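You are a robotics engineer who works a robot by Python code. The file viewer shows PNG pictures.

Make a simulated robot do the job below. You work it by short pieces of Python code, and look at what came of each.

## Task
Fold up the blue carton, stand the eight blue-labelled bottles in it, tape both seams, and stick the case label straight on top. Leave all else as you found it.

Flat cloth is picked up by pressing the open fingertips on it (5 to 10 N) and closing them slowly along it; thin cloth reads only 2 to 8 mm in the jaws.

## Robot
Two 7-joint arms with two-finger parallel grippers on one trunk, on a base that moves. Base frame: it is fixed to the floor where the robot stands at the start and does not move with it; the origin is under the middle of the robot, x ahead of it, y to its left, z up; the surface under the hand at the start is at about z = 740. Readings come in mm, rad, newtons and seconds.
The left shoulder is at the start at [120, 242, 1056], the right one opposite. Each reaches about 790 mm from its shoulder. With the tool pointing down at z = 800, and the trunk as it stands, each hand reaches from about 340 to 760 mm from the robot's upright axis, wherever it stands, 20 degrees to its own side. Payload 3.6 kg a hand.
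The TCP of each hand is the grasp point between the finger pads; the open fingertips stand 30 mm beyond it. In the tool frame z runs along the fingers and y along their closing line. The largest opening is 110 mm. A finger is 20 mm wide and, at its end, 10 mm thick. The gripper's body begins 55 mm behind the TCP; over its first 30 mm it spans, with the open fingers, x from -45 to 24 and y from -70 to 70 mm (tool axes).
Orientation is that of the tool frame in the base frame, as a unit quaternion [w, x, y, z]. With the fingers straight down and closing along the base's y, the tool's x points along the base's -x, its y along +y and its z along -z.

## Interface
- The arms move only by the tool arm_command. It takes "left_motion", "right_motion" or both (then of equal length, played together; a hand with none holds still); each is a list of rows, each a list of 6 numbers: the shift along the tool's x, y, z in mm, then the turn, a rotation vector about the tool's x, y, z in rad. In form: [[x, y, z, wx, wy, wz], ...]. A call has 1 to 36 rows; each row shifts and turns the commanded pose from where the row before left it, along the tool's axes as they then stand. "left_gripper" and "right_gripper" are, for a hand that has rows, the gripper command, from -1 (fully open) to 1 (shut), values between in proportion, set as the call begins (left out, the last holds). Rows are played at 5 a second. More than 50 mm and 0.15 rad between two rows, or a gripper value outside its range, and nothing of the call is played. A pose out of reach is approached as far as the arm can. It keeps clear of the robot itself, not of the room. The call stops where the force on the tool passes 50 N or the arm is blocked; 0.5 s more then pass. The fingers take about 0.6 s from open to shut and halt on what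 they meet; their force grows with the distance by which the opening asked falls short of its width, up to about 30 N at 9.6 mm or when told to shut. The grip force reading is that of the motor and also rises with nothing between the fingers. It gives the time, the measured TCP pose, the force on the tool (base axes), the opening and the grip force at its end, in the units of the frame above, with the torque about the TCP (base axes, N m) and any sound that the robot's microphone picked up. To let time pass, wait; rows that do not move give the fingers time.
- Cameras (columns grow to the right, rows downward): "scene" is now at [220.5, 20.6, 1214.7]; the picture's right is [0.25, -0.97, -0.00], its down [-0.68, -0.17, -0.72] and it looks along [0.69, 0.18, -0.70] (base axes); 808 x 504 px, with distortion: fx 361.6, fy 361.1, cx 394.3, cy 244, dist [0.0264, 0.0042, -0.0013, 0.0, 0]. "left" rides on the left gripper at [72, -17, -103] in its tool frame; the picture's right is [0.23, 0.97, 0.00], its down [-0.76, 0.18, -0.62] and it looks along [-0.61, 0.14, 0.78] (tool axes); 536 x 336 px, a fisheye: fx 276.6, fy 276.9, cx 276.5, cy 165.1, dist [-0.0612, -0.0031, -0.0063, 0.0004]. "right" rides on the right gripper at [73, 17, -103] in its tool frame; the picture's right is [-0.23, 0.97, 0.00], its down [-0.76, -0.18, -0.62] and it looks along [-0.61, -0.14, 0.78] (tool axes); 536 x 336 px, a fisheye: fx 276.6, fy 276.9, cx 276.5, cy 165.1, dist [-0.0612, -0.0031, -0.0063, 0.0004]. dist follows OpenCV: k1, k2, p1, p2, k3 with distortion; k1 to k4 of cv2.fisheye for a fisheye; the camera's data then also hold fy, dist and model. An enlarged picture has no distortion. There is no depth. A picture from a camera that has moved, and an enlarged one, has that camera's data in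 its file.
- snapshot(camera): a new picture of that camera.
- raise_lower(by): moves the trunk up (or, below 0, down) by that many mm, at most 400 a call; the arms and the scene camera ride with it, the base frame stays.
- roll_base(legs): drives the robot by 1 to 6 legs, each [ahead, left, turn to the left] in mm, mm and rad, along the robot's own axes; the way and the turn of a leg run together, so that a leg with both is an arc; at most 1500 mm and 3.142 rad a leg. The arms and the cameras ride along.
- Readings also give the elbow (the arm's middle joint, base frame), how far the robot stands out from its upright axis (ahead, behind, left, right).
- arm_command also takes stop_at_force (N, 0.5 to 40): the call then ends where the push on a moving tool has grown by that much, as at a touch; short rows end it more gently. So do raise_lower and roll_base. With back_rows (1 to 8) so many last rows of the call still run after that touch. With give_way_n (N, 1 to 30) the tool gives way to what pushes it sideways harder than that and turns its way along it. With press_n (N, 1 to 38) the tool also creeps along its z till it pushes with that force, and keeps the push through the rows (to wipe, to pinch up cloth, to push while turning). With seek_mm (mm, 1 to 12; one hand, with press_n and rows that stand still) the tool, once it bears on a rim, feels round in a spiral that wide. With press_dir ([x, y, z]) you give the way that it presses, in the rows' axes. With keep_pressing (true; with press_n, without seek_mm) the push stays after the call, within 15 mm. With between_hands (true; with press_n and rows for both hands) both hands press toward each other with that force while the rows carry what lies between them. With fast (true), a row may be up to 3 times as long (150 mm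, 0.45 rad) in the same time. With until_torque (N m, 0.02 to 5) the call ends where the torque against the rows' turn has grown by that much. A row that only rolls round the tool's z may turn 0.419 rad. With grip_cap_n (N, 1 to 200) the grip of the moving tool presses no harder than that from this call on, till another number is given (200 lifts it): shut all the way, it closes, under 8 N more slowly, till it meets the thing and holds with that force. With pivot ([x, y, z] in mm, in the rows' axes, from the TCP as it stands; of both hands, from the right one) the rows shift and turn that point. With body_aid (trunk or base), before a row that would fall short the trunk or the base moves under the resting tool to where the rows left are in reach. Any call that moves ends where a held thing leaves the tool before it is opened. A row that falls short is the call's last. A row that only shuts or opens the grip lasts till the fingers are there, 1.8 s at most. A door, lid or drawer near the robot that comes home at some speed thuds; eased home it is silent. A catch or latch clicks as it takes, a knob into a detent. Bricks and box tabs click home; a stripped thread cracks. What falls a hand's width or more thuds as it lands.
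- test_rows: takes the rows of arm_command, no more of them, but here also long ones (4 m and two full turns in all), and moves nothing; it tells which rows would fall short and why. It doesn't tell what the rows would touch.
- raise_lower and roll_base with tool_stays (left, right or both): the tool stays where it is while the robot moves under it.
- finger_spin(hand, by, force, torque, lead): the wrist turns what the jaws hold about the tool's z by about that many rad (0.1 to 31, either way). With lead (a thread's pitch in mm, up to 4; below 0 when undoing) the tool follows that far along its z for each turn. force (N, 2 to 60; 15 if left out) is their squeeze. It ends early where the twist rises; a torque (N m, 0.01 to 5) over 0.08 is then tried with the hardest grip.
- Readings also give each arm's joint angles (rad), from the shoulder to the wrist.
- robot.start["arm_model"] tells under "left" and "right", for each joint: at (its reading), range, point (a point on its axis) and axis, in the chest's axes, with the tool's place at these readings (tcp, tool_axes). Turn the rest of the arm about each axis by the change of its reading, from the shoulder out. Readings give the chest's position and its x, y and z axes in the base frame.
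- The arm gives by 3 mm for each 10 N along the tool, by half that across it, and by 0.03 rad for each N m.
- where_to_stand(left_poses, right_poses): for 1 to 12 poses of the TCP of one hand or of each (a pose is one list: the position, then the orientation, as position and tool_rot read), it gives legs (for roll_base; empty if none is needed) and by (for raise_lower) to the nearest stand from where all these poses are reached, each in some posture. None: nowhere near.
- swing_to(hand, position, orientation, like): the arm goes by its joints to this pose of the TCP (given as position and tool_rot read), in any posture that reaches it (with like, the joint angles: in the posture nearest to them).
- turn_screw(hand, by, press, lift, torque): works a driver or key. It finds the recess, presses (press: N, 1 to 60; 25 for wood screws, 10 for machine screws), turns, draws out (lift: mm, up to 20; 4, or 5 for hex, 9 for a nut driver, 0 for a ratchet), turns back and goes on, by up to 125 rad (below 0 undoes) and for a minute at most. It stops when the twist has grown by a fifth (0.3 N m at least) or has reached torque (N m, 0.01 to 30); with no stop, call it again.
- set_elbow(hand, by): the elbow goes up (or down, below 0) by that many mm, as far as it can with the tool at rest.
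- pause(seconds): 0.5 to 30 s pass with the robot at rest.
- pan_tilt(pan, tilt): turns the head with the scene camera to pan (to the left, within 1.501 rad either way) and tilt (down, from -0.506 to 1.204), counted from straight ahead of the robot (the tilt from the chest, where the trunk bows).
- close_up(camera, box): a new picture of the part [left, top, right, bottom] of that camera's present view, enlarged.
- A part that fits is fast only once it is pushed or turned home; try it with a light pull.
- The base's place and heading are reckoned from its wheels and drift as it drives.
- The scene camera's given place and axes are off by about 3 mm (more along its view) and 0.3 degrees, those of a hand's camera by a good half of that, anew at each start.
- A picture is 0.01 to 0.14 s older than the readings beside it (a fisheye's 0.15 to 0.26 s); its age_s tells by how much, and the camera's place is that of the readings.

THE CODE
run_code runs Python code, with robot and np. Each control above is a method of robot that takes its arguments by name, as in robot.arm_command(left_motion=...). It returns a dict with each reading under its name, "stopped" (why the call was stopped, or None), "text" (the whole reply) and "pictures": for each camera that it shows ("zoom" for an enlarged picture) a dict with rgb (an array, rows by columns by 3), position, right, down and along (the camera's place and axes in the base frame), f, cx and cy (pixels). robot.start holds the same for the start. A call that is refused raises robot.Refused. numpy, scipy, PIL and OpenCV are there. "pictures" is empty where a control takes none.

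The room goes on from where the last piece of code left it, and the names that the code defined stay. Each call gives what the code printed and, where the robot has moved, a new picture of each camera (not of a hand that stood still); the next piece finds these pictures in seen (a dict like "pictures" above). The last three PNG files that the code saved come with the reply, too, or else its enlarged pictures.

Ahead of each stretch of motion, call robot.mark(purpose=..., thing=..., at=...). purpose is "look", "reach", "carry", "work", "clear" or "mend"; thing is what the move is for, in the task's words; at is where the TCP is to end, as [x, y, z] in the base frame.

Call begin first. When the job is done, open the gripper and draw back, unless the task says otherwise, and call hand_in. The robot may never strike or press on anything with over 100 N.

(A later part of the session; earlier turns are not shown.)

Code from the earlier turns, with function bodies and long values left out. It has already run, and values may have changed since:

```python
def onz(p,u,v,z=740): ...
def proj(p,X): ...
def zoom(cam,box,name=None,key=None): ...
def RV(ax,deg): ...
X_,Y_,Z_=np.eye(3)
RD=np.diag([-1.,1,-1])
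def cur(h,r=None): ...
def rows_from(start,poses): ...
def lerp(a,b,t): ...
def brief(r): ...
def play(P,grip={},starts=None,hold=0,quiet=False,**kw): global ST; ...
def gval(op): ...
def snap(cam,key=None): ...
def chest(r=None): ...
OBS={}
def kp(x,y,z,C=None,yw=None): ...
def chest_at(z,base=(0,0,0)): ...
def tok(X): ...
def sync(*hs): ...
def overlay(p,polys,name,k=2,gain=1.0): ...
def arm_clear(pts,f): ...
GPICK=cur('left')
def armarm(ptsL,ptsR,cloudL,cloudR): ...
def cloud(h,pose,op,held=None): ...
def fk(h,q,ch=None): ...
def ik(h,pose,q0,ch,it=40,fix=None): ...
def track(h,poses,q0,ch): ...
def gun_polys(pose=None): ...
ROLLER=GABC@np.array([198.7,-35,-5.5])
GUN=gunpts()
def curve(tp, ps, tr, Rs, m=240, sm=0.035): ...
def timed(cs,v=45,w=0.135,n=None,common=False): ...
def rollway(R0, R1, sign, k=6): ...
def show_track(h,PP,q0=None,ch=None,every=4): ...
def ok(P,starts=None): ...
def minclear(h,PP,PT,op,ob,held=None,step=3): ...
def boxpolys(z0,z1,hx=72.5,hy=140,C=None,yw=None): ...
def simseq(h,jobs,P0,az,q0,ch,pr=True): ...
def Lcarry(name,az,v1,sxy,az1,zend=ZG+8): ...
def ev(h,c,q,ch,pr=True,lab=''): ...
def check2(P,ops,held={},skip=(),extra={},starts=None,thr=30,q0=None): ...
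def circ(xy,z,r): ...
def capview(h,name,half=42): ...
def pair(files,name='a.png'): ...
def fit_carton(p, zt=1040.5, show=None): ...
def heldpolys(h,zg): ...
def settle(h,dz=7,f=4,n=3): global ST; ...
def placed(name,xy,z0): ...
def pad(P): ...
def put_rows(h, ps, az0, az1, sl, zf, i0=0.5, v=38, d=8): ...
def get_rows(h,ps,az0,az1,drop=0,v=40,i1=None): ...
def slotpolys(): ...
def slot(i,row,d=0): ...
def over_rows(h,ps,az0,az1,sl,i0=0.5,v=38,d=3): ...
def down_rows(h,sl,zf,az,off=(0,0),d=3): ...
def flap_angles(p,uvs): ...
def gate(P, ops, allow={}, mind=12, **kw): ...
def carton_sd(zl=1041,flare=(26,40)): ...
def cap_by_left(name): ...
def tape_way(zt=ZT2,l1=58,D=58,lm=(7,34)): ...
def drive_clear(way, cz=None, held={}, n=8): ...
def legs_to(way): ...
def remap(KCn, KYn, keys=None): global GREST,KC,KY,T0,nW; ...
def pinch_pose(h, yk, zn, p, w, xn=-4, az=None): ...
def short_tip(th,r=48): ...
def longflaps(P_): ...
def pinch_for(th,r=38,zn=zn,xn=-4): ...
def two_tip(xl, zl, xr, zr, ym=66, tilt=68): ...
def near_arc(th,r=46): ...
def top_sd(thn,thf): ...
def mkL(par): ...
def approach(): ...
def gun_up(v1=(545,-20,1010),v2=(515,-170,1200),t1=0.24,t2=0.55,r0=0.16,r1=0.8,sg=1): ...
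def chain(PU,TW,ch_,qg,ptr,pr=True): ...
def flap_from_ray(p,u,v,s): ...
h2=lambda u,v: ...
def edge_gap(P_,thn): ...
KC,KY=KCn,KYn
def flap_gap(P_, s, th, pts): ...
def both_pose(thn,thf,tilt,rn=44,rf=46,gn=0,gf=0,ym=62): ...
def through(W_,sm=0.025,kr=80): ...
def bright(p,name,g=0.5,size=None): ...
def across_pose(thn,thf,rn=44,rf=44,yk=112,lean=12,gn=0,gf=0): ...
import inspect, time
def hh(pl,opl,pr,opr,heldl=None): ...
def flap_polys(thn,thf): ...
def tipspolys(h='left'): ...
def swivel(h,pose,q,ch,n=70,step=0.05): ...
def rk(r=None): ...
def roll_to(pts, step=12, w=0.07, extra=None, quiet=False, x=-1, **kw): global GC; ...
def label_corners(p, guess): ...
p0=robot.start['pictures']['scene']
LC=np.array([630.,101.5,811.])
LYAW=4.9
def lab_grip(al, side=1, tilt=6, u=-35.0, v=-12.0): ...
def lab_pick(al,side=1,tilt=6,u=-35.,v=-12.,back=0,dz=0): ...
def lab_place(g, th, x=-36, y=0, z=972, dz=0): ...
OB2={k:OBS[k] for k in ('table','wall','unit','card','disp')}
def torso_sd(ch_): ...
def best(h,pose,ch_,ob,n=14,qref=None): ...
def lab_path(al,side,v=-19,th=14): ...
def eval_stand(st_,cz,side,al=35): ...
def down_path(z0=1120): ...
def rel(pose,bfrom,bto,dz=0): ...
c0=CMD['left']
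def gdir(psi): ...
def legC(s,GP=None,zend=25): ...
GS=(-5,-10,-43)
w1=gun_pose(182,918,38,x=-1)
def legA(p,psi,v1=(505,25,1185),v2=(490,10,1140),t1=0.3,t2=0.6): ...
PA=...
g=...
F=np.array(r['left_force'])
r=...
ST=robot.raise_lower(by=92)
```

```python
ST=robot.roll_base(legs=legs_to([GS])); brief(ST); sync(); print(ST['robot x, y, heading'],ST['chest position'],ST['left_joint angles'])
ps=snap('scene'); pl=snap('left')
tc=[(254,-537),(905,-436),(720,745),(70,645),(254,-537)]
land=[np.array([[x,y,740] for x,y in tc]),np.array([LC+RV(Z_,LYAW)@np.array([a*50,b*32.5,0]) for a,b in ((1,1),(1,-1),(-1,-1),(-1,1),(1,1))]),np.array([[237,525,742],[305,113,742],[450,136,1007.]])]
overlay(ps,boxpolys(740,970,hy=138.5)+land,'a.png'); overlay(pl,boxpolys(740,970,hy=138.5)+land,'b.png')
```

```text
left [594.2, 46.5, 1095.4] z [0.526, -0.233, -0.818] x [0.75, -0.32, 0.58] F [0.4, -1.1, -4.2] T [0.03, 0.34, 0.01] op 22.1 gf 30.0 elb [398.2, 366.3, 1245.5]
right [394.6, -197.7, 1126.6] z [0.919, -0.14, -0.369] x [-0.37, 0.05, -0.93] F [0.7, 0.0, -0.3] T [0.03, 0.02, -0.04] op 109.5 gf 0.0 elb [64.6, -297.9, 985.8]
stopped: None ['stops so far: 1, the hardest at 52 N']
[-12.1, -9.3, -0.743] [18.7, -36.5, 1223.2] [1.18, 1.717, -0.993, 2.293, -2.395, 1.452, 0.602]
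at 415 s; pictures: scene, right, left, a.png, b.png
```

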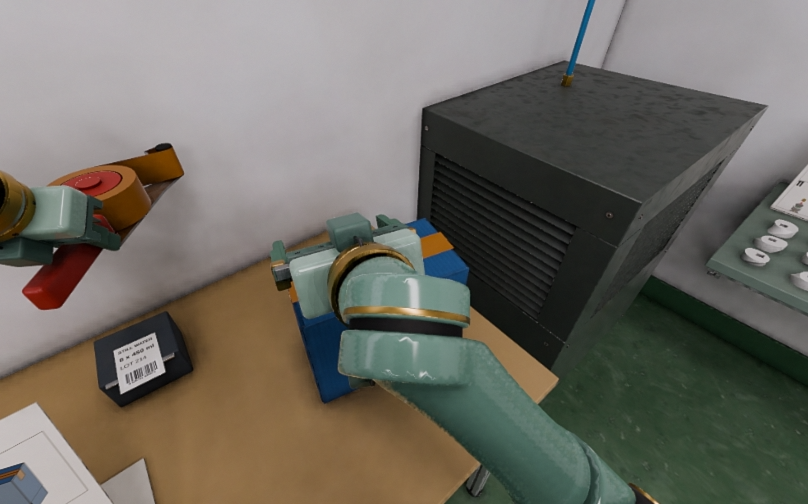

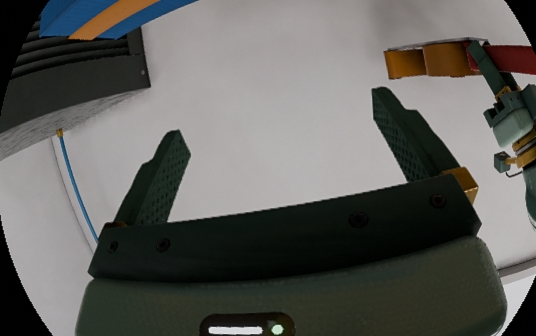

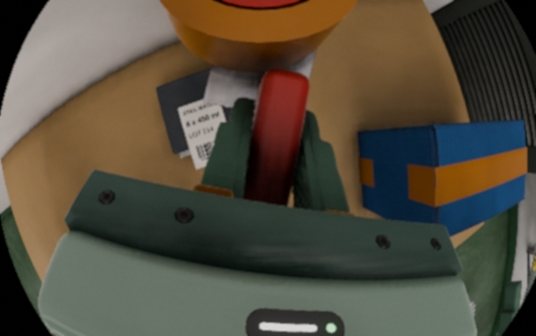

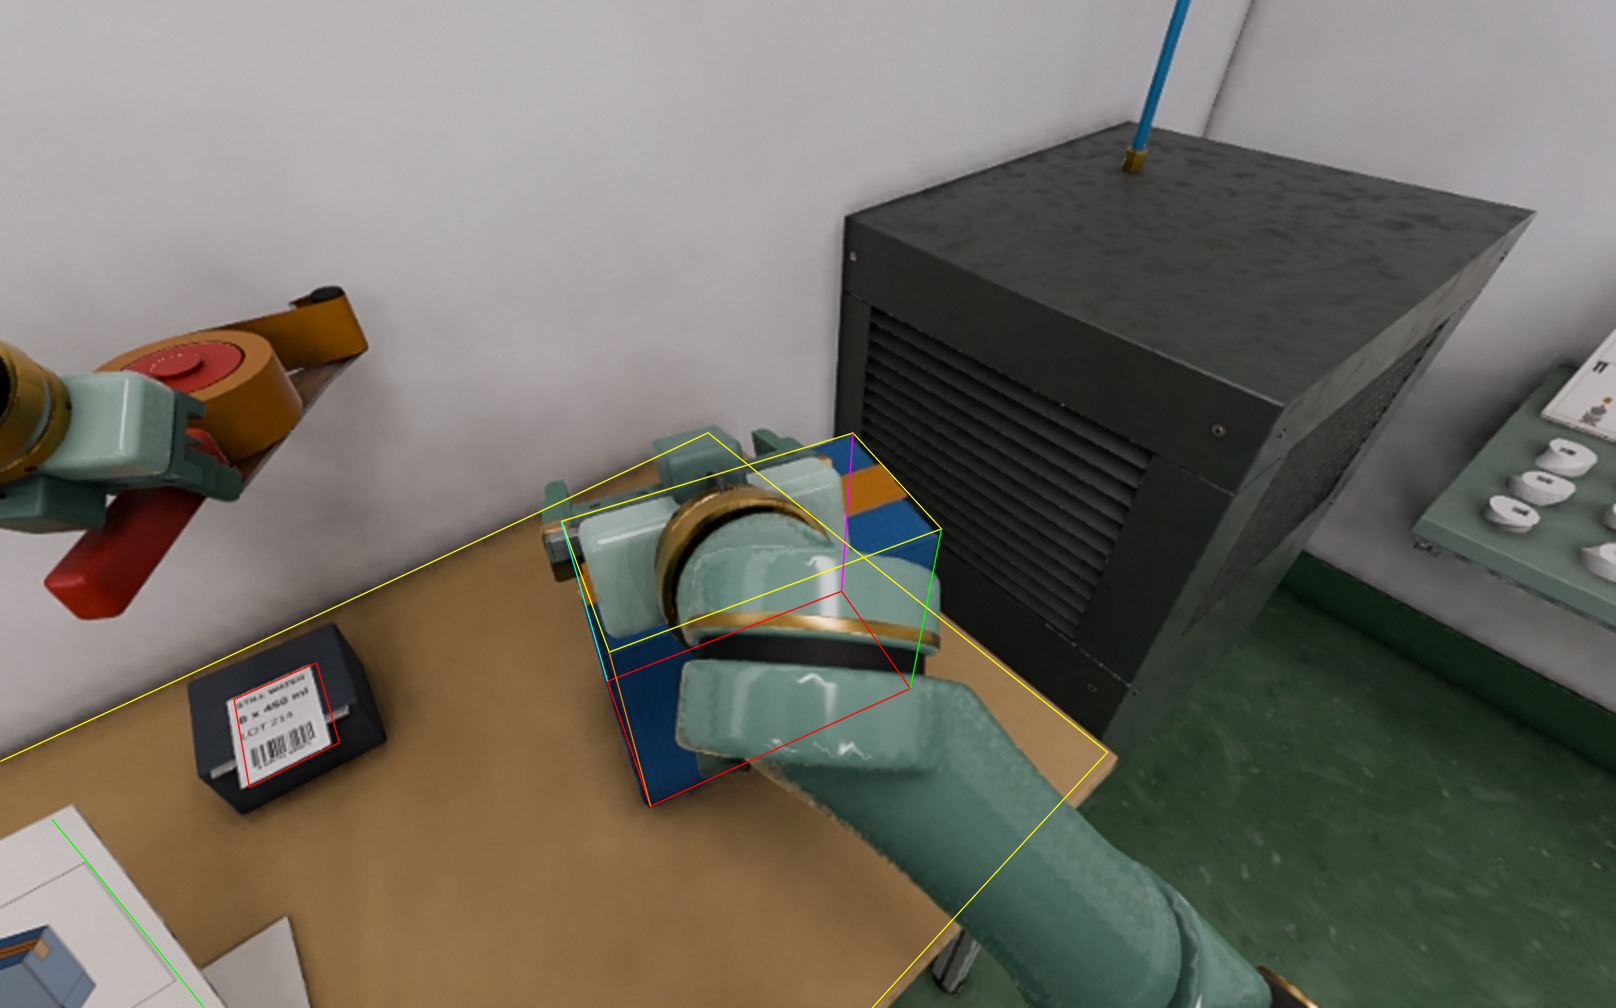

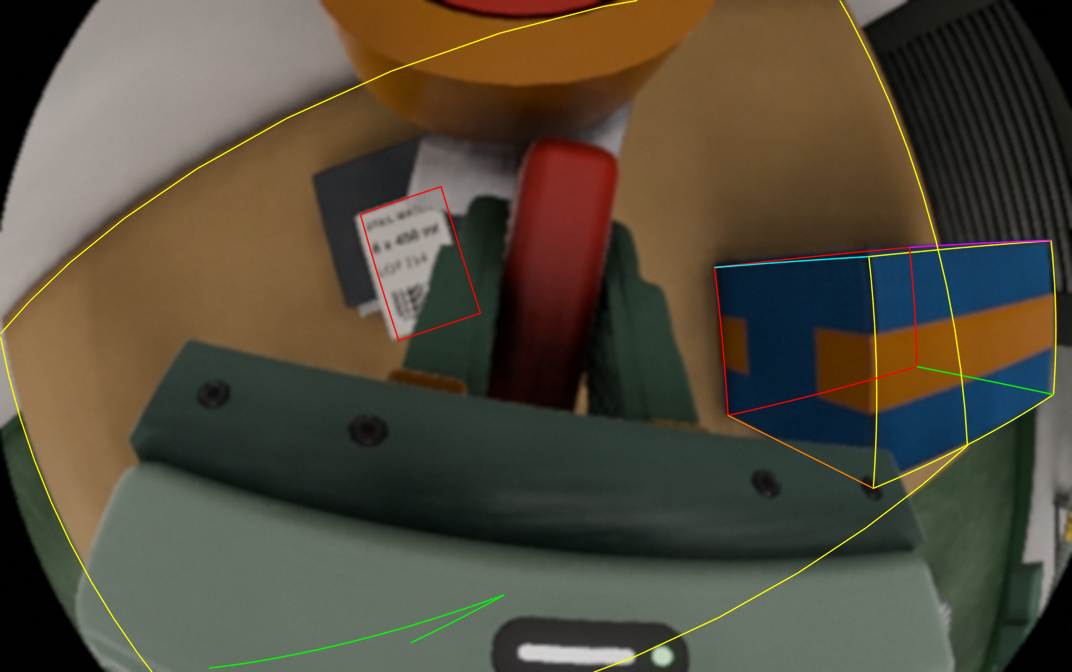

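```python
zs2=zoom('scene',[85,300,205,415],'a.png','lab_s3')
g_=[proj(zs2,(LC+RV(Z_,LYAW)@np.array([a*50,b*32.5,0])+[0,8,0])[None])[0] for a,b in ((1,1),(1,-1),(-1,-1),(-1,1))]
print(np.array(g_).round())
X0=np.array([onz(p0,u/2,v/2,811) for u,v in ((771,440),(847,446),(836,533),(750,525))]); print('start label',X0.mean(0),np.degrees(np.arctan2(*(X0[0]+X0[1]-X0[2]-X0[3])[[1,0]])))
X1=np.array([onz(ps,u/2,v/2,811) for u,v in ((226,700),(308,663),(332,744),(241,789))]); print('now label',X1.mean(0),np.degrees(np.arctan2(*(X1[0]+X1[1]-X1[2]-X1[3])[[1,0]])))
print('card corner start',onz(p0,669/2,430/2,1007),'now',onz(ps,72/2,806/2,1007))
print('card foot start',onz(p0,722/2,664/2,742),'now',onz(ps,288/2,917/2,742))
ch=chest(); s=cur('left')
def legC(s,GP=None,zend=25,v1=(560,115,1050),v2=(590,265,965)):
    GP=GP or GPICK; p0_=np.degrees(np.arctan2(s[1][1,2],s[1][0,2])); ps1=np.degrees(np.arctan2(GP[1][1,2],GP[1][0,2]))
    cl=curve([0,0.28,0.6,0.86,1],[s[0],np.array(v1,float),np.array(v2,float),GP[0]+[-4,-8,85],GP[0]+[0,0,zend]],list(np.linspace(0,0.88,5))+[1],[s[1]]+[gdir(p0_+(ps1-p0_)*t) for t in (0.25,0.5,0.75)]+[GP[1]]*2,sm=0.03)
    return timed({'left':cl},w=0.14)['left']
for v1,v2 in (((560,115,1050),(590,265,965)),((570,110,1030),(600,250,940))):
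    PC=legC(s,v1=v1,v2=v2); Q2,PT2=show_track('left',PC,every=3)
    print({k:minclear('left',PC,PT2,22,{k:OB2[k]},held=GUN) for k in ('card','wall','disp')})
    print(robot.test_rows(left_motion=rows_from(s,PC))['text'])
```

```text
[[257. 224.]
 [434. 145.]
 [482. 322.]
 [290. 418.]]
start label [629.1  115.74 811.  ] 6.420084943001467
now label [631.24 106.78 811.  ] 5.237904870112341
card corner start [ 449.4   135.12 1007.  ] now [ 452.49  128.25 1007.  ]
card foot start [494.44 142.96 742.  ] now [495.56 133.74 742.  ]
left rows 19 E0 margin 0.06 maxstep 0.21
   0 [ 1.17  1.72 -1.    2.31 -2.44  1.49  0.67] [ 399.  366. 1245.]
   3 [ 1.11  1.74 -1.04  2.41 -2.67  1.72  1.01] [ 397.  368. 1248.]
   6 [ 1.    1.77 -1.07  2.4  -2.8   1.87  1.31] [ 393.  370. 1254.]
   9 [ 1.01  1.8  -1.27  2.23 -2.79  1.83  1.58] [ 384.  377. 1256.]
   12 [ 1.13  1.75 -1.51  1.93 -2.7   1.77  1.77] [ 392.  372. 1236.]
   15 [ 1.14  1.57 -1.65  1.45 -2.46  1.63  1.93] [ 426.  341. 1203.]
   18 [ 0.99  1.32 -1.72  1.   -2.18  1.4   2.  ] [ 454.  293. 1151.]
{'card': (30.5, 'card', 6), 'wall': (45.2, 'wall', 8), 'disp': (88.5, 'disp', 15)}
every row is in reach
left rows 19 E0 margin 0.02 maxstep 0.20
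   0 [ 1.17  1.72 -1.    2.31 -2.44  1.48  0.67] [ 400.  365. 1245.]
   3 [ 1.09  1.71 -1.06  2.38 -2.7   1.69  1.03] [ 402.  364. 1243.]
   6 [ 0.92  1.71 -1.06  2.35 -2.84  1.83  1.35] [ 405.  361. 1244.]
   9 [ 1.03  1.72 -1.32  2.17 -2.83  1.82  1.6 ] [ 401.  366. 1238.]
   12 [ 1.36  1.68 -1.74  1.88 -2.74  1.78  1.78] [ 404.  363. 1217.]
   15 [ 1.36  1.55 -1.89  1.44 -2.45  1.62  1.95] [ 429.  337. 1201.]
   18 [ 1.16  1.31 -1.96  1.   -2.08  1.34  2.03] [ 459.  287. 1158.]
{'card': (40.8, 'card', 6), 'wall': (36.8, 'wall', 8), 'disp': (81.1, 'disp', 14)}
every row is in reach
at 415 s; pictures: scene, a.png
```

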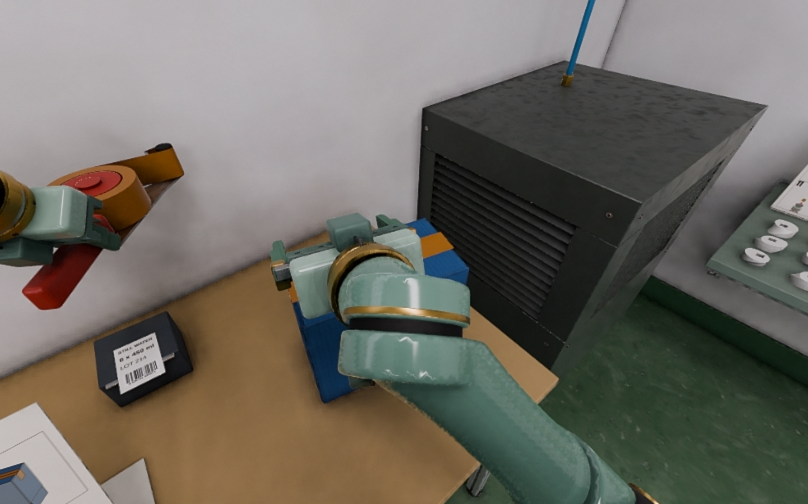

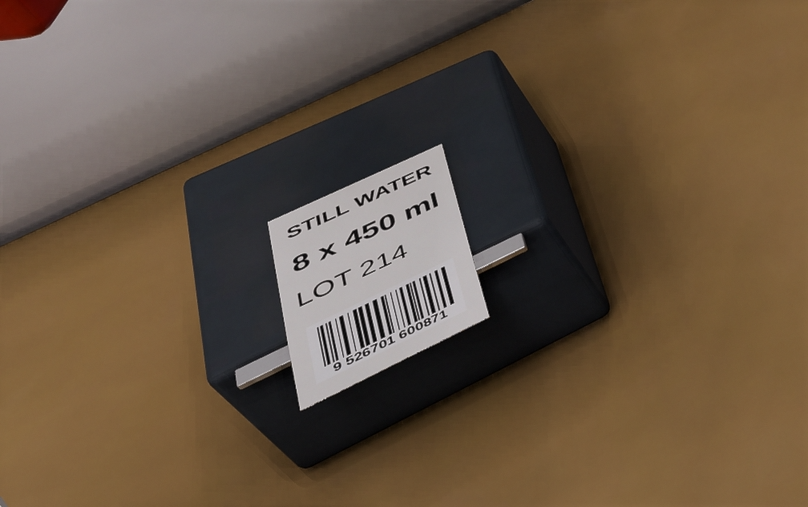

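```python
print(OBS['card'](np.array([[452.5,128.3,1007.],[495.6,133.7,742]])), OBS['disp'](np.array([[619,48,745.],[610,160,745]])))
GP=(GPICK[0]+[4,-8.5,0],RV(Z_,-0.6)@GPICK[1])
for v1,v2 in (((565,115,1090),(597,260,990)),((568,110,1100),(600,255,1010))):
    PC=legC(s,GP,zend=14,v1=v1,v2=v2); Q2,PT2=show_track('left',PC,every=0)
    print([round(float(OB2['card'](cloud('left',p,22,GUN)).min())) for p in PC]); print([round(float(arm_clear(pt,OB2['card']))) for pt in PT2])
    print([round(float(OB2['wall'](cloud('left',p,22,GUN)).min())) for p in PC])
    print(robot.test_rows(left_motion=rows_from(s,PC))['text'])
print([round(float(arm_clear(pt,OB2['wall']))) for pt in PT2]); print([p[0].round().tolist() for p in PC[-5:]])
```

```text
[  2.68 165.83] [-0.68 -5.  ]
left rows 19 E0 margin 0.10 maxstep 0.22
[94, 88, 83, 78, 75, 69, 57, 48, 52, 66, 79, 81, 87, 101, 124, 150, 171, 186, 189]
[181, 183, 184, 185, 186, 189, 178, 162, 148, 137, 130, 125, 123, 125, 120, 114, 101, 83, 70]
[81, 71, 62, 56, 53, 51, 45, 40, 39, 42, 48, 55, 63, 73, 85, 98, 86, 82, 81]
every row is in reach
left rows 19 E0 margin 0.10 maxstep 0.22
[95, 91, 88, 85, 84, 80, 69, 60, 60, 69, 85, 90, 93, 103, 124, 150, 171, 186, 189]
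[181, 182, 183, 183, 183, 185, 190, 176, 164, 154, 147, 141, 134, 131, 124, 115, 102, 83, 70]
[81, 71, 61, 54, 51, 48, 43, 38, 37, 40, 45, 53, 61, 72, 84, 98, 86, 82, 81]
every row is in reach
[300, 308, 315, 321, 325, 324, 314, 300, 284, 267, 248, 227, 203, 178, 152, 126, 105, 100, 99]
[[629.0, 316.0, 912.0], [638.0, 335.0, 881.0], [645.0, 349.0, 844.0], [647.0, 354.0, 810.0], [648.0, 356.0, 791.0]]
at 415 s; pictures: scene
```

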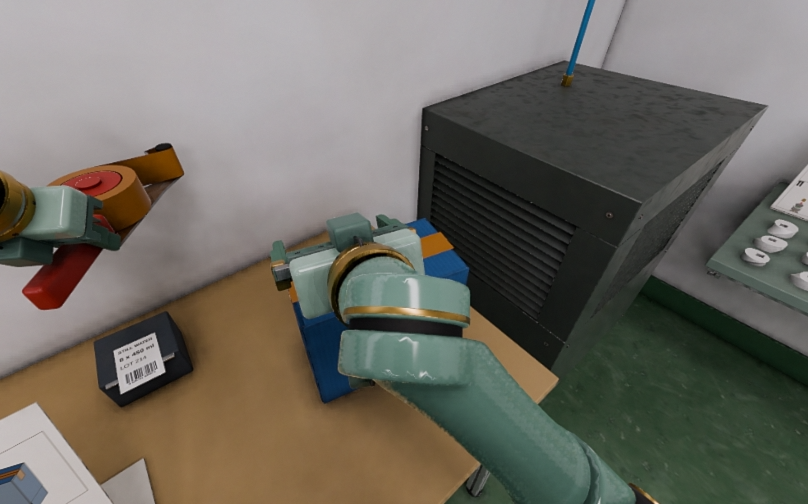

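```python
robot.mark(purpose='carry',thing='tape gun',at=[float(v) for v in GP[0]])
r=play({'left':PC[:15]}); print(r['left_joint angles'])
Q2,PT2=show_track('left',PC[15:],every=0); cc=[round(float(arm_clear(pt,OB2['card']))) for pt in PT2]; print(cc,PT2[-1][3])
if not r['stopped'] and min(cc)>45 and ok({'left':PC[15:]},{'left':PC[14]}):
    r=play({'left':PC[15:]},starts={'left':PC[14]}); print(r['left_joint angles'], cur('left')[0]-PC[-1][0])
    print(arm_clear(fk('left',r['left_joint angles'],chest())[2],OB2['card']))
```

```text
left [630.7, 318.7, 912.6] z [0.052, 0.56, -0.827] x [0.05, 0.83, 0.56] F [-0.2, 0.8, -3.5] T [-0.36, -0.03, -0.01] op 22.1 gf 29.9 elb [414.2, 353.0, 1219.6]
right [393.6, -199.9, 1125.8] z [0.919, -0.137, -0.369] x [-0.37, 0.05, -0.93] F [-0.6, -0.5, -0.6] T [-0.01, -0.01, -0.01] op 109.5 gf 0.0 elb [64.6, -297.9, 985.8]
stopped: None ["left joints allow a turn about the tool's z of: [4.887, -1.047]", 'stops so far: 1, the hardest at 52 N']
[0.951, 1.635, -1.384, 1.607, -2.546, 1.705, 1.873]
left rows 4 E0 margin 0.39 maxstep 0.23
[115, 99, 79, 65] [ 450.57  288.12 1132.17]
TEST: every row is in reach
left [650.1, 354.1, 787.4] z [-0.108, 0.561, -0.821] x [-0.17, 0.8, 0.57] F [0.0, -0.4, -4.3] T [-0.32, -0.15, 0.0] op 22.1 gf 30.2 elb [452.5, 286.4, 1130.6]
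right [393.9, -199.8, 1125.8] z [0.919, -0.14, -0.369] x [-0.37, 0.05, -0.93] F [-0.1, 0.2, 0.5] T [0.02, 0.0, -0.01] op 109.5 gf 0.0 elb [65.7, -297.0, 984.8]
stopped: None ["left joints allow a turn about the tool's z of: [5.061, -1.047]", 'stops so far: 1, the hardest at 52 N']
[0.846, 1.272, -1.508, 0.946, -2.26, 1.431, 1.965] [ 2.  -1.6 -3.2]
64.61614484070387
at 420 s; pictures: scene, left
```

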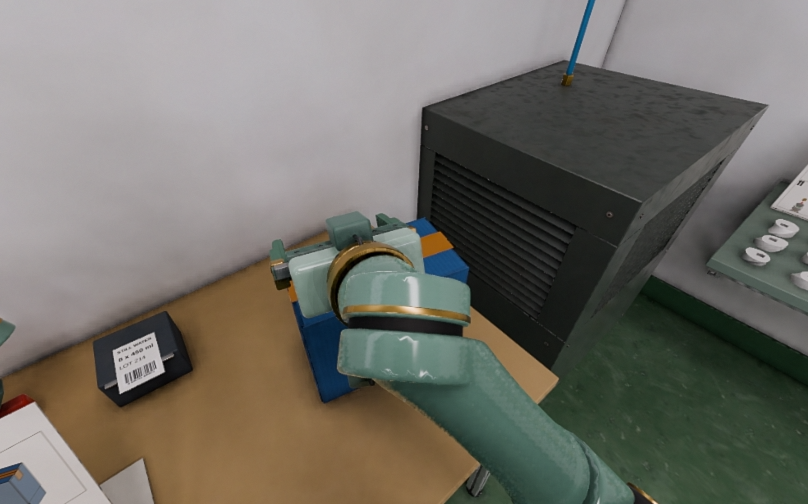

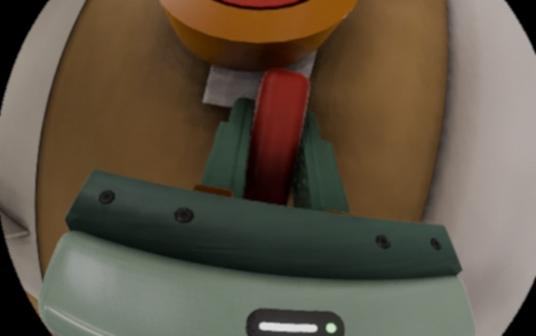

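```python
sync('left'); c0=cur('left'); tg=(np.array([GP[0][0]+0.5,GP[0][1],775.0]),GP[1])
r=play({'left':[lerp(c0,tg,t) for t in (0.5,0.85,1)]},hold=2)
print(r['left_force'],r['left_torque'],r.get('heard'))
```

```text
left [647.7, 355.8, 778.0] z [-0.114, 0.562, -0.819] x [-0.16, 0.8, 0.57] F [1.2, 0.3, -4.7] T [-0.3, -0.15, 0.02] op 22.1 gf 29.6 elb [451.2, 280.5, 1121.2]
right [394.0, -199.8, 1125.6] z [0.919, -0.14, -0.369] x [-0.37, 0.05, -0.93] F [-1.0, -0.2, -1.1] T [-0.01, -0.02, 0.01] op 109.5 gf 0.1 elb [65.7, -297.0, 984.8]
stopped: None ["left joints allow a turn about the tool's z of: [4.887, -1.047]", 'stops so far: 1, the hardest at 52 N']
[1.2, 0.3, -4.7] [-0.3, -0.15, 0.02] None
at 421 s; pictures: scene, left
```

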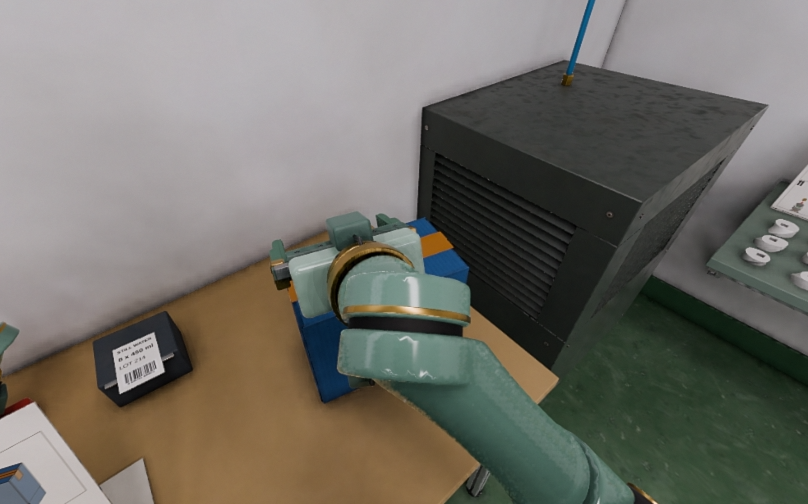

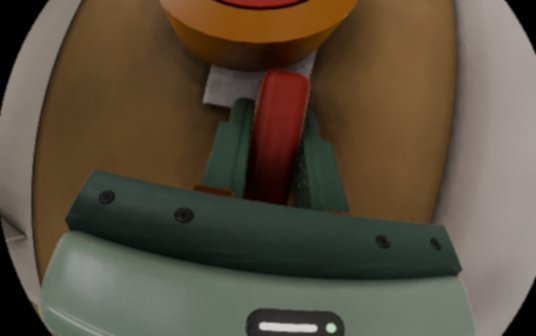

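```python
r=settle('left',dz=8,f=4,n=2); print(r['left_torque'])
```

```text
left [647.9, 356.5, 774.3] [0.2, 0.5, -3.6] stopped in row 2 (left hand): the force on the tool changed by as much as was asked; the commanded pose now lies on the row's line, as far along as the tool got
[-0.14, -0.14, -0.04]
at 422 s; pictures: scene
```

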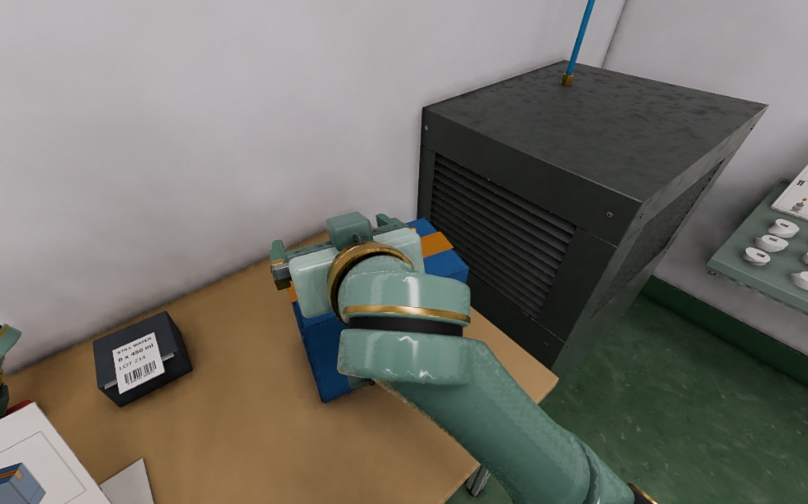

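```python
LC=np.array([631.,105.,811.]); LYAW=5.0
def press_pose(y,z=972,x=-36,hd=22,pit=38):
    R=RV(Z_,KY+hd)@RV(Y_,-(90-pit))@RD
    return (kp(x,y,z)-R@np.array([8,0,30.]),R)
print(press_pose(-35)[1][:,2],press_pose(-35)[1][:,0])
def eval_right(st_,cz):
    b=(st_[0],st_[1],np.radians(st_[2])); ch_=chest_at(cz,b); bn=np.array(ST['robot x, y, heading'])
    s_=rel(cur('right'),bn,np.array(b),dz=cz-chest()[0][2]); q=ik('right',s_,ST['right_joint angles'],ch_)[0]
    PP_=[lerp(s_,press_pose(-35,1010),t) for t in np.linspace(0,1,8)]+[press_pose(-35),press_pose(0),press_pose(40)]
    Q,PT,E,mg,dq=track('right',PP_,q,ch_); return round(float(E)),round(float(mg),2),Q[-1].round(2),PT[-1][3].round()
t0=time.time(); RES=[]
for x in (-150,-100,-50):
    for y in (-260,-190,-120):
        for hd in (-35,-22,-10):
            for cz in (1223,):
                RES+=eval_stand((x,y,hd),cz,1)
print(time.time()-t0)
for r_ in sorted(RES,key=lambda o:-o[0])[:12]: print(r_, eval_right(r_[1],r_[2]))
```

```text
[ 0.75  0.23 -0.62] [-0.59 -0.18 -0.79]
19.895939588546753
(69, (-150, -120, -35), 1223, 1, {'table': 69, 'card': 72, 'torso': 212}, 0.38, 0.46, array([ 1.04,  0.69, -1.89,  0.94,  0.71, -1.88, -1.65]), array([ 1.62,  1.12, -2.15,  2.06, -0.57, -0.78, -2.44])) (0, 0.11, array([ 1.09, -0.3 , -1.01,  1.04,  0.82, -1.06,  0.47]), array([  30., -402., 1070.]))
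(69, (-100, -260, -10), 1223, 1, {'table': 69, 'card': 99, 'torso': 205}, 0.35, 0.48, array([ 1.07,  0.43, -1.92,  0.76,  0.34, -1.56, -1.87]), array([ 1.64,  0.92, -2.16,  1.99, -1.01, -0.52, -2.21])) (0, 0.22, array([ 0.75, -0.12, -0.86,  1.66,  0.48, -1.59,  0.97]), array([ 121., -485.,  984.]))
(63, (-150, -190, -35), 1223, 1, {'table': 69, 'card': 79, 'torso': 227}, 0.31, 0.43, array([ 0.64,  0.83, -1.16,  1.02,  2.25,  1.74,  0.16]), array([ 0.64,  1.37, -1.1 ,  2.12,  2.16,  0.44,  0.25])) (0, 0.02, array([ 1.26, -0.39, -1.35,  0.94,  0.87, -0.93,  0.76]), array([  52., -451., 1112.]))
(63, (-150, -190, -35), 1223, 1, {'table': 69, 'card': 86, 'torso': 227}, 0.31, 0.44, array([ 0.96,  0.85, -1.82,  1.02,  0.58, -1.79, -1.66]), array([ 1.38,  1.38, -1.91,  2.12, -0.84, -0.58, -2.42])) (0, 0.02, array([ 1.26, -0.39, -1.35,  0.94,  0.87, -0.93,  0.76]), array([  52., -451., 1112.]))
(62, (-150, -260, -35), 1223, 1, {'table': 69, 'card': 99, 'torso': 258}, 0.31, 0.42, array([ 0.33,  0.82, -0.61,  1.01,  2.06,  1.47,  0.16]), array([-0.1 ,  1.6 , -0.5 ,  2.12,  1.59,  0.55,  0.83])) (163, 0.0, array([ 1.51, -0.4 , -1.8 ,  0.86,  1.08, -0.83,  1.15]), array([  59., -520., 1131.]))
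(62, (-150, -260, -35), 1223, 1, {'table': 69, 'card': 99, 'torso': 258}, 0.31, 0.42, array([ 0.57,  0.95, -1.18,  1.01,  2.33,  1.6 ,  0.31]), array([ 0.61,  1.59, -1.19,  2.12,  1.6 ,  0.52,  0.83])) (163, 0.0, array([ 1.51, -0.4 , -1.8 ,  0.86,  1.08, -0.83,  1.15]), array([  59., -520., 1131.]))
(62, (-150, -260, -35), 1223, 1, {'table': 69, 'card': 98, 'torso': 258}, 0.31, 0.42, array([ 0.39,  0.87, -0.78,  1.01, -0.11, -1.52, -2.05]), array([ 0.06,  1.59, -0.66,  2.12, -1.27, -0.54, -2.04])) (163, 0.0, array([ 1.51, -0.4 , -1.8 ,  0.86,  1.08, -0.83,  1.15]), array([  59., -520., 1131.]))
(62, (-100, -190, -22), 1223, 1, {'table': 69, 'card': 70, 'torso': 178}, 0.31, 0.43, array([ 1.03,  0.63, -1.86,  1.04,  0.55, -1.89, -1.7 ]), array([ 1.65,  1.01, -2.21,  2.12, -0.66, -0.75, -2.43])) (0, 0.22, array([ 0.81, -0.14, -0.9 ,  1.57,  0.6 , -1.45,  0.79]), array([  84., -454.,  998.]))
(62, (-100, -190, -10), 1223, 1, {'table': 69, 'card': 86, 'torso': 181}, 0.31, 0.48, array([ 1.08,  0.27, -1.93,  0.66,  0.43, -1.63, -1.88]), array([ 1.71,  0.66, -2.24,  1.93, -0.7 , -0.7 , -2.27])) (0, 0.22, array([ 0.7 ,  0.03, -0.74,  1.8 ,  0.59, -1.6 ,  0.87]), array([ 105., -460.,  971.]))
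(60, (-150, -190, -22), 1223, 1, {'table': 69, 'card': 96, 'torso': 218}, 0.3, 0.5, array([ 1.07,  0.47, -1.96,  0.66,  0.52, -1.58, -1.83]), array([ 1.69,  0.96, -2.22,  1.94, -0.82, -0.63, -2.24])) (0, 0.2, array([ 0.95, -0.2 , -0.9 ,  1.3 ,  0.62, -1.28,  0.71]), array([  64., -446., 1031.]))
(59, (-50, -190, -10), 1223, 1, {'table': 69, 'card': 59, 'torso': 145}, 0.31, 0.4, array([ 1.02,  0.43, -1.82,  1.03,  0.44, -1.94, -1.77]), array([ 1.69,  0.69, -2.26,  2.11, -0.56, -0.85, -2.41])) (0, 0.22, array([ 0.58,  0.05, -0.76,  2.  ,  0.57, -1.73,  0.93]), array([ 123., -460.,  950.]))
(58, (-100, -120, -10), 1223, 1, {'table': 69, 'card': 78, 'torso': 144}, 0.29, 0.64, array([ 1.04, -0.  , -1.97,  0.32,  0.47, -1.53, -1.96]), array([ 1.72,  0.42, -2.24,  1.83, -0.5 , -0.8 , -2.27])) (0, 0.22, array([ 0.66,  0.16, -0.62,  1.88,  0.71, -1.58,  0.76]), array([  88., -432.,  966.]))
at 422 s; pictures: none, as the robot has not moved
```

```python
LS=(-100,-225,-15); bl=np.array([LS[0],LS[1],np.radians(LS[2])]); bn=np.array(ST['robot x, y, heading']); ch=chest()
def ch_rel(ch_,bfrom,bto):
    p,R=rel(ch_,bfrom,bto); return p,R
chl=ch_rel(ch,bn,bl)
PK=lab_pick(35,1,v=-19); PRE=lab_pick(35,1,v=-19,back=70,dz=25)
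q_pk=ik('left',PK,[1.05,0.5,-1.9,0.9,0.45,-1.7,-1.8],chl)[0]; print('pick',q_pk,fk('left',q_pk,chl)[2][3])
def jlin(qa,qb,ch_,n=25):
    out=[fk('left',qa+(qb-qa)*t,ch_) for t in np.linspace(0,1,n)]; return [(o[0],o[1]) for o in out],[o[2] for o in out]
c0=cur('left'); zg=c0[1][:,2]
for top in ((610,270,1060),(600,230,1090)):
  for hov in ((500,20,1060),(480,0,1100)):
    UP=(np.array(top,float),RV(Z_,-25)@c0[1])
    cl=curve([0,0.16,0.4,1],[c0[0],c0[0]-55*zg,c0[0]-55*zg+[-8,-10,90],UP[0]],[0,0.2,1],[c0[1],c0[1],UP[1]],sm=0.04)
    PUo=timed({'left':cl})['left']; Q,PT,E,mg,dq=track('left',PUo,np.array(ST['left_joint angles']),ch)
    HV=(np.array(hov,float),RV(np.cross(Z_,PK[1][:,2]),15)@PK[1])
    dn=[lerp(PK,HV,t) for t in np.linspace(0,1,10)]; Qd,PTd,Ed,mgd,_=track('left',dn,q_pk,chl)
    print(top,hov,'up',len(PUo),round(mg,2),Q[-1],'hover',Qd[-1],round(mgd,2))
    for nm,ch_ in (('here',ch),('there',chl)):
        PP_,PTs=jlin(Q[-1],Qd[-1],ch_); X=np.array([p[0] for p in PP_]); d=X[-1]-X[0]; d/=np.linalg.norm(d); dev=np.linalg.norm(np.cross(X-X[0],d),axis=1).max()
        print('   ',nm,'dev',round(dev),'zmin',X[:,2].min().round(),{k:minclear('left',PP_,PTs,56,{k:OB2[k]})[0] for k in ('card','wall','top')},X[0].round(),X[12].round(),X[-1].round())
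```

```text
pick [ 1.07  0.52 -1.9   0.91  0.44 -1.73 -1.79] [ 273.62   60.6  1046.18]
(610, 270, 1060) (500, 20, 1060) up 9 0.04 [ 1.1   1.78 -1.1   1.94 -2.82  2.3   1.39] hover [ 1.32  0.97 -1.43  2.04  1.21 -2.58 -1.87] 0.28
    here dev 103 zmin 1003.0 {'card': 97.6, 'wall': 139.2, 'top': 69.0} [ 610.  270. 1060.] [ 611. -159. 1144.] [ 633.  -70. 1060.]
    there dev 103 zmin 1003.0 {'card': -2.2, 'wall': 240.8, 'top': 95.9} [ 322.  311. 1060.] [ 522.  -69. 1144.] [ 500.   20. 1060.]
(610, 270, 1060) (480, 0, 1100) up 9 0.04 [ 1.1   1.78 -1.1   1.94 -2.82  2.3   1.39] hover [ 1.62  0.94 -1.67  2.12  1.67 -2.86 -1.5 ] 0.0
    here dev 79 zmin 1006.0 {'card': 113.8, 'wall': 145.6, 'top': 77.2} [ 610.  270. 1060.] [ 608. -168. 1173.] [ 606.  -78. 1100.]
    there dev 79 zmin 1006.0 {'card': -2.4, 'wall': 252.3, 'top': 116.6} [ 322.  311. 1060.] [ 523.  -78. 1173.] [ 480.    0. 1100.]
(600, 230, 1090) (500, 20, 1060) up 10 0.0 [ 0.72  1.75 -0.63  1.98 -2.86  2.49  1.34] hover [ 1.32  0.97 -1.43  2.04  1.21 -2.58 -1.87] 0.28
    here dev 118 zmin 1018.0 {'card': 96.4, 'wall': 144.9, 'top': 69.0} [ 600.  230. 1090.] [ 592. -164. 1150.] [ 633.  -70. 1060.]
    there dev 118 zmin 1018.0 {'card': 6.7, 'wall': 244.6, 'top': 95.9} [ 332.  271. 1090.] [ 507.  -83. 1150.] [ 500.   20. 1060.]
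(600, 230, 1090) (480, 0, 1100) up 10 0.0 [ 0.72  1.75 -0.63  1.98 -2.86  2.49  1.34] hover [ 1.62  0.94 -1.67  2.12  1.67 -2.86 -1.5 ] 0.0
    here dev 85 zmin 1024.0 {'card': 119.3, 'wall': 159.7, 'top': 79.0} [ 600.  230. 1090.] [ 586. -175. 1181.] [ 606.  -78. 1100.]
    there dev 85 zmin 1024.0 {'card': 15.9, 'wall': 258.8, 'top': 112.2} [ 332.  271. 1090.] [ 508.  -95. 1181.] [ 480.    0. 1100.]
at 422 s; pictures: none, as the robot has not moved
```

```python
def hpose(p,hd,pit):
    a=np.radians(hd); zv=np.array([np.cos(a),np.sin(a),0]); xv=np.array([np.sin(a),-np.cos(a),0]); R=np.stack([xv,np.cross(zv,xv),zv],1)
    return (np.array(p,float),RV(np.cross(Z_,zv),pit)@R)
UP=(np.array([625,265,1010.]),RV(Z_,-12)@c0[1])
cl=curve([0,0.22,0.55,1],[c0[0],c0[0]-55*zg,c0[0]-55*zg+[-8,-10,90],UP[0]],[0,0.25,1],[c0[1],c0[1],UP[1]],sm=0.04)
PUo=timed({'left':cl})['left']; Q,PT=show_track('left',PUo,every=3); print({k:minclear('left',PUo,PT,56,{k:OB2[k]})[0] for k in ('card','wall')})
for hov,hd,pit in (((530,30,1020),20,40),((540,40,1000),25,35),((540,60,1040),25,45),((560,60,1020),30,40)):
    HV=hpose(hov,hd,pit)
    dn=[lerp(PRE,HV,t) for t in np.linspace(0,1,10)]; Qd,PTd,Ed,mgd,_=track('left',[PK]+dn,q_pk,chl)
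    PP_,PTs=jlin(Q[-1],Qd[-1],ch); X=np.array([p[0] for p in PP_]); d=X[-1]-X[0]; d/=np.linalg.norm(d); dev=np.linalg.norm(np.cross(X-X[0],d),axis=1).max()
    print(hov,hd,pit,Qd[-1],round(mgd,2),'dev',round(dev),'zmin',X[:,2].min().round(),{k:minclear('left',PP_,PTs,56,{k:OB2[k]})[0] for k in ('card','wall','top','disp')},X[8].round(),X[16].round(),X[-1].round())
    print('     descent',{k:minclear('left',[PK]+dn,PTd,20,{k:OB2[k]})[0] for k in ('card','top')}, 'right arm',min(min(armarm(pt,fk('right',ST['right_joint angles'],ch)[2],cloud('left',p,56)[::3],cloud('right',cur('right'),110)[::3])) for p,pt in zip(PP_[::2],PTs[::2])))
```

```text
left rows 8 E0 margin 0.03 maxstep 0.16
   0 [ 0.86  1.26 -1.51  0.96 -2.28  1.46  1.97] [ 454.  283. 1130.]
   3 [ 1.1   1.5  -1.51  1.37 -2.51  1.8   1.88] [ 438.  325. 1192.]
   6 [ 1.23  1.62 -1.36  1.7  -2.79  2.24  1.61] [ 418.  349. 1220.]
   7 [ 1.18  1.63 -1.27  1.74 -2.84  2.32  1.55] [ 417.  350. 1223.]
{'card': 64.5, 'wall': 80.7}
(530, 30, 1020) 20 40 [ 1.56  1.16 -1.67  1.97  1.03 -1.63 -2.6 ] 0.4 dev 96 zmin 962.0 {'card': 118.3, 'wall': 123.0, 'top': 60.8, 'disp': 123.7} [598. -32. 990.] [ 656. -160. 1116.] [ 664.  -75. 1020.]
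     descent {'card': 88.7, 'top': 17.7} right arm 73
(540, 40, 1000) 25 35 [ 1.5   1.11 -1.7   1.91  0.91 -1.68 -2.45] 0.55 dev 98 zmin 955.0 {'card': 118.3, 'wall': 121.1, 'top': 44.9, 'disp': 114.6} [604. -29. 976.] [ 663. -161. 1089.] [ 678.  -71. 1000.]
     descent {'card': 82.2, 'top': 17.7} right arm 61
(540, 60, 1040) 25 45 [ 1.59  1.18 -1.6   1.89  1.21 -1.66 -2.69] 0.32 dev 98 zmin 969.0 {'card': 123.8, 'wall': 93.5, 'top': 77.0, 'disp': 131.2} [ 611.  -33. 1007.] [ 694. -140. 1145.] [ 687.  -53. 1040.]
     descent {'card': 76.2, 'top': 17.7} right arm 109
(560, 60, 1020) 30 40 [ 1.53  1.1  -1.62  1.8   1.09 -1.69 -2.55] 0.45 dev 101 zmin 962.0 {'card': 124.9, 'wall': 84.2, 'top': 65.3, 'disp': 123.8} [618. -34. 992.] [ 703. -151. 1118.] [ 705.  -62. 1020.]
     descent {'card': 79.5, 'top': 17.7} right arm 85
at 422 s; pictures: none, as the robot has not moved
```

```python
for qup in ([1.3,1.6,-1.25,1.8,-2.35,1.5,1.6],[1.4,1.6,-1.2,1.9,-2.3,1.4,1.5]):
    pu,Ru,pts,_=fk('left',np.array(qup),ch); UP=(pu,Ru); print('UP',pu.round(),Ru[:,2].round(2),pts[3].round(),round(float(OB2['wall'](cloud('left',UP,56)).min())))
    cl=curve([0,0.18,0.45,1],[c0[0],c0[0]-55*zg,c0[0]-55*zg+[-8,-20,90],UP[0]],[0,0.2,1],[c0[1],c0[1],UP[1]],sm=0.04)
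    PUo=timed({'left':cl})['left']; Q,PT=show_track('left',PUo,every=0); print(Q[-1],{k:minclear('left',PUo,PT,56,{k:OB2[k]})[0] for k in ('card','wall')})
    for hov,hd,pit in (((520,60,1075),25,45),((520,40,1085),20,45)):
        HV=hpose(hov,hd,pit)
        dn=[lerp(PRE,HV,t) for t in np.linspace(0,1,10)]; Qd,PTd,Ed,mgd,_=track('left',[PK]+dn,q_pk,chl)
        PP_,PTs=jlin(Q[-1],Qd[-1],ch); X=np.array([p[0] for p in PP_]); d=X[-1]-X[0]; d/=np.linalg.norm(d); dev=np.linalg.norm(np.cross(X-X[0],d),axis=1).max()
        print('  ',hov,hd,pit,Qd[-1],round(mgd,2),'dev',round(dev),'zmin',X[:,2].min().round(),{k:minclear('left',PP_,PTs,56,{k:OB2[k]})[0] for k in ('card','wall','top')},X[8].round(),X[16].round(),X[-1].round())
        print('     descent',{k:minclear('left',[PK]+dn,PTd,20,{k:OB2[k]})[0] for k in ('card','top')}, 'right arm',min(min(armarm(pt,fk('right',ST['right_joint angles'],ch)[2],cloud('left',p,56)[::3],cloud('right',cur('right'),110)[::3])) for p,pt in zip(PP_[::2],PTs[::2])))
```

```text
UP [ 691.  126. 1027.] [ 0.4  -0.01 -0.92] [ 423.  344. 1221.] 97
left rows 11 E0 margin 0.43 maxstep 0.22
[ 1.26  1.6  -1.21  1.8  -2.35  1.5   1.6 ] {'card': 64.8, 'wall': 81.2}
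   (520, 60, 1075) 25 45 [ 1.62  1.23 -1.52  1.99  1.32 -1.79 -2.66] 0.34 dev 118 zmin 1026.0 {'card': 144.4, 'wall': 97.0, 'top': 134.3} [ 640. -106. 1135.] [ 714. -112. 1201.] [ 669.  -44. 1075.]
     descent {'card': 81.0, 'top': 17.7} right arm 123
   (520, 40, 1085) 20 45 [ 1.66  1.21 -1.53  2.01  1.33 -1.76 -2.72] 0.28 dev 117 zmin 1026.0 {'card': 145.4, 'wall': 100.2, 'top': 132.0} [ 635. -110. 1138.] [ 703. -124. 1209.] [ 660.  -62. 1085.]
     descent {'card': 88.7, 'top': 17.7} right arm 120
UP [ 688.   69. 1089.] [ 0.51 -0.22 -0.83] [ 423.  344. 1224.] 112
left rows 13 E0 margin 0.43 maxstep 0.23
[ 1.3  1.6 -1.1  1.9 -2.3  1.4  1.5] {'card': 65.2, 'wall': 81.1}
   (520, 60, 1075) 25 45 [ 1.62  1.23 -1.52  1.99  1.32 -1.79 -2.66] 0.34 dev 182 zmin 1075.0 {'card': 146.5, 'wall': 102.3, 'top': 143.6} [ 622. -123. 1192.] [ 705. -115. 1226.] [ 669.  -44. 1075.]
     descent {'card': 81.0, 'top': 17.7} right arm 123
   (520, 40, 1085) 20 45 [ 1.66  1.21 -1.53  2.01  1.33 -1.76 -2.72] 0.28 dev 171 zmin 1085.0 {'card': 147.8, 'wall': 114.0, 'top': 134.6} [ 617. -126. 1195.] [ 694. -126. 1234.] [ 660.  -62. 1085.]
     descent {'card': 88.7, 'top': 17.7} right arm 120
at 422 s; pictures: none, as the robot has not moved
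```

```python
qup=np.array([1.3,1.64,-1.22,1.87,-2.42,1.58,1.58]); pu,Ru,pts,_=fk('left',qup,ch); UP=(pu,Ru); print(pu.round(),Ru[:,2])
cl=curve([0,0.18,0.45,1],[c0[0],c0[0]-55*zg,c0[0]-55*zg+[-8,-20,90],UP[0]],[0,0.2,1],[c0[1],c0[1],UP[1]],sm=0.04)
PUo=[c0]+timed({'left':cl})['left']
if gate({'left':PUo},{'left':56,'right':110},mind=40):
    robot.mark(purpose='clear',thing='tape gun',at=[float(v) for v in UP[0]])
    r=play({'left':PUo[:5]},grip={'left':gval(56)},quiet=True); print(r['left_position'],r['left_force'],r.get('heard'),r['stopped'])
    pl=snap('left','gun_final'); overlay(pl,gun_polys(c0),'a.png')
    if not r['stopped'] and abs(r['left_force'][2])<2:
        r=play({'left':PUo[5:]},starts={'left':PUo[4]}); print(r['left_joint angles'])
```

```text
[ 681.  137. 1043.] [ 0.42  0.04 -0.9 ]
left 12 rows E0 mg0.39 dq0.22 [ 1.27  1.64 -1.19  1.87 -2.42  1.58  1.58]
arm-arm 196 0 []
TEST: every row is in reach
[647.2, 311.9, 886.1] [0.6, -0.5, -0.8] None None
left [678.2, 140.2, 1043.3] z [0.424, 0.037, -0.905] x [0.47, 0.85, 0.25] F [-0.4, -0.8, -0.4] T [-0.04, -0.01, -0.01] op 55.9 gf 0.0 elb [408.2, 351.4, 1231.0]
right [393.6, -201.2, 1126.6] z [0.919, -0.137, -0.369] x [-0.37, 0.05, -0.93] F [0.6, 1.0, 0.3] T [-0.01, 0.0, -0.01] op 109.5 gf 0.1 elb [66.2, -297.2, 984.7]
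stopped: None ["left joints allow a turn about the tool's z of: [4.538, -1.396]", 'stops so far: 1, the hardest at 52 N']
[1.18, 1.662, -1.112, 1.881, -2.395, 1.553, 1.597]
at 426 s; pictures: scene, left, a.png
```

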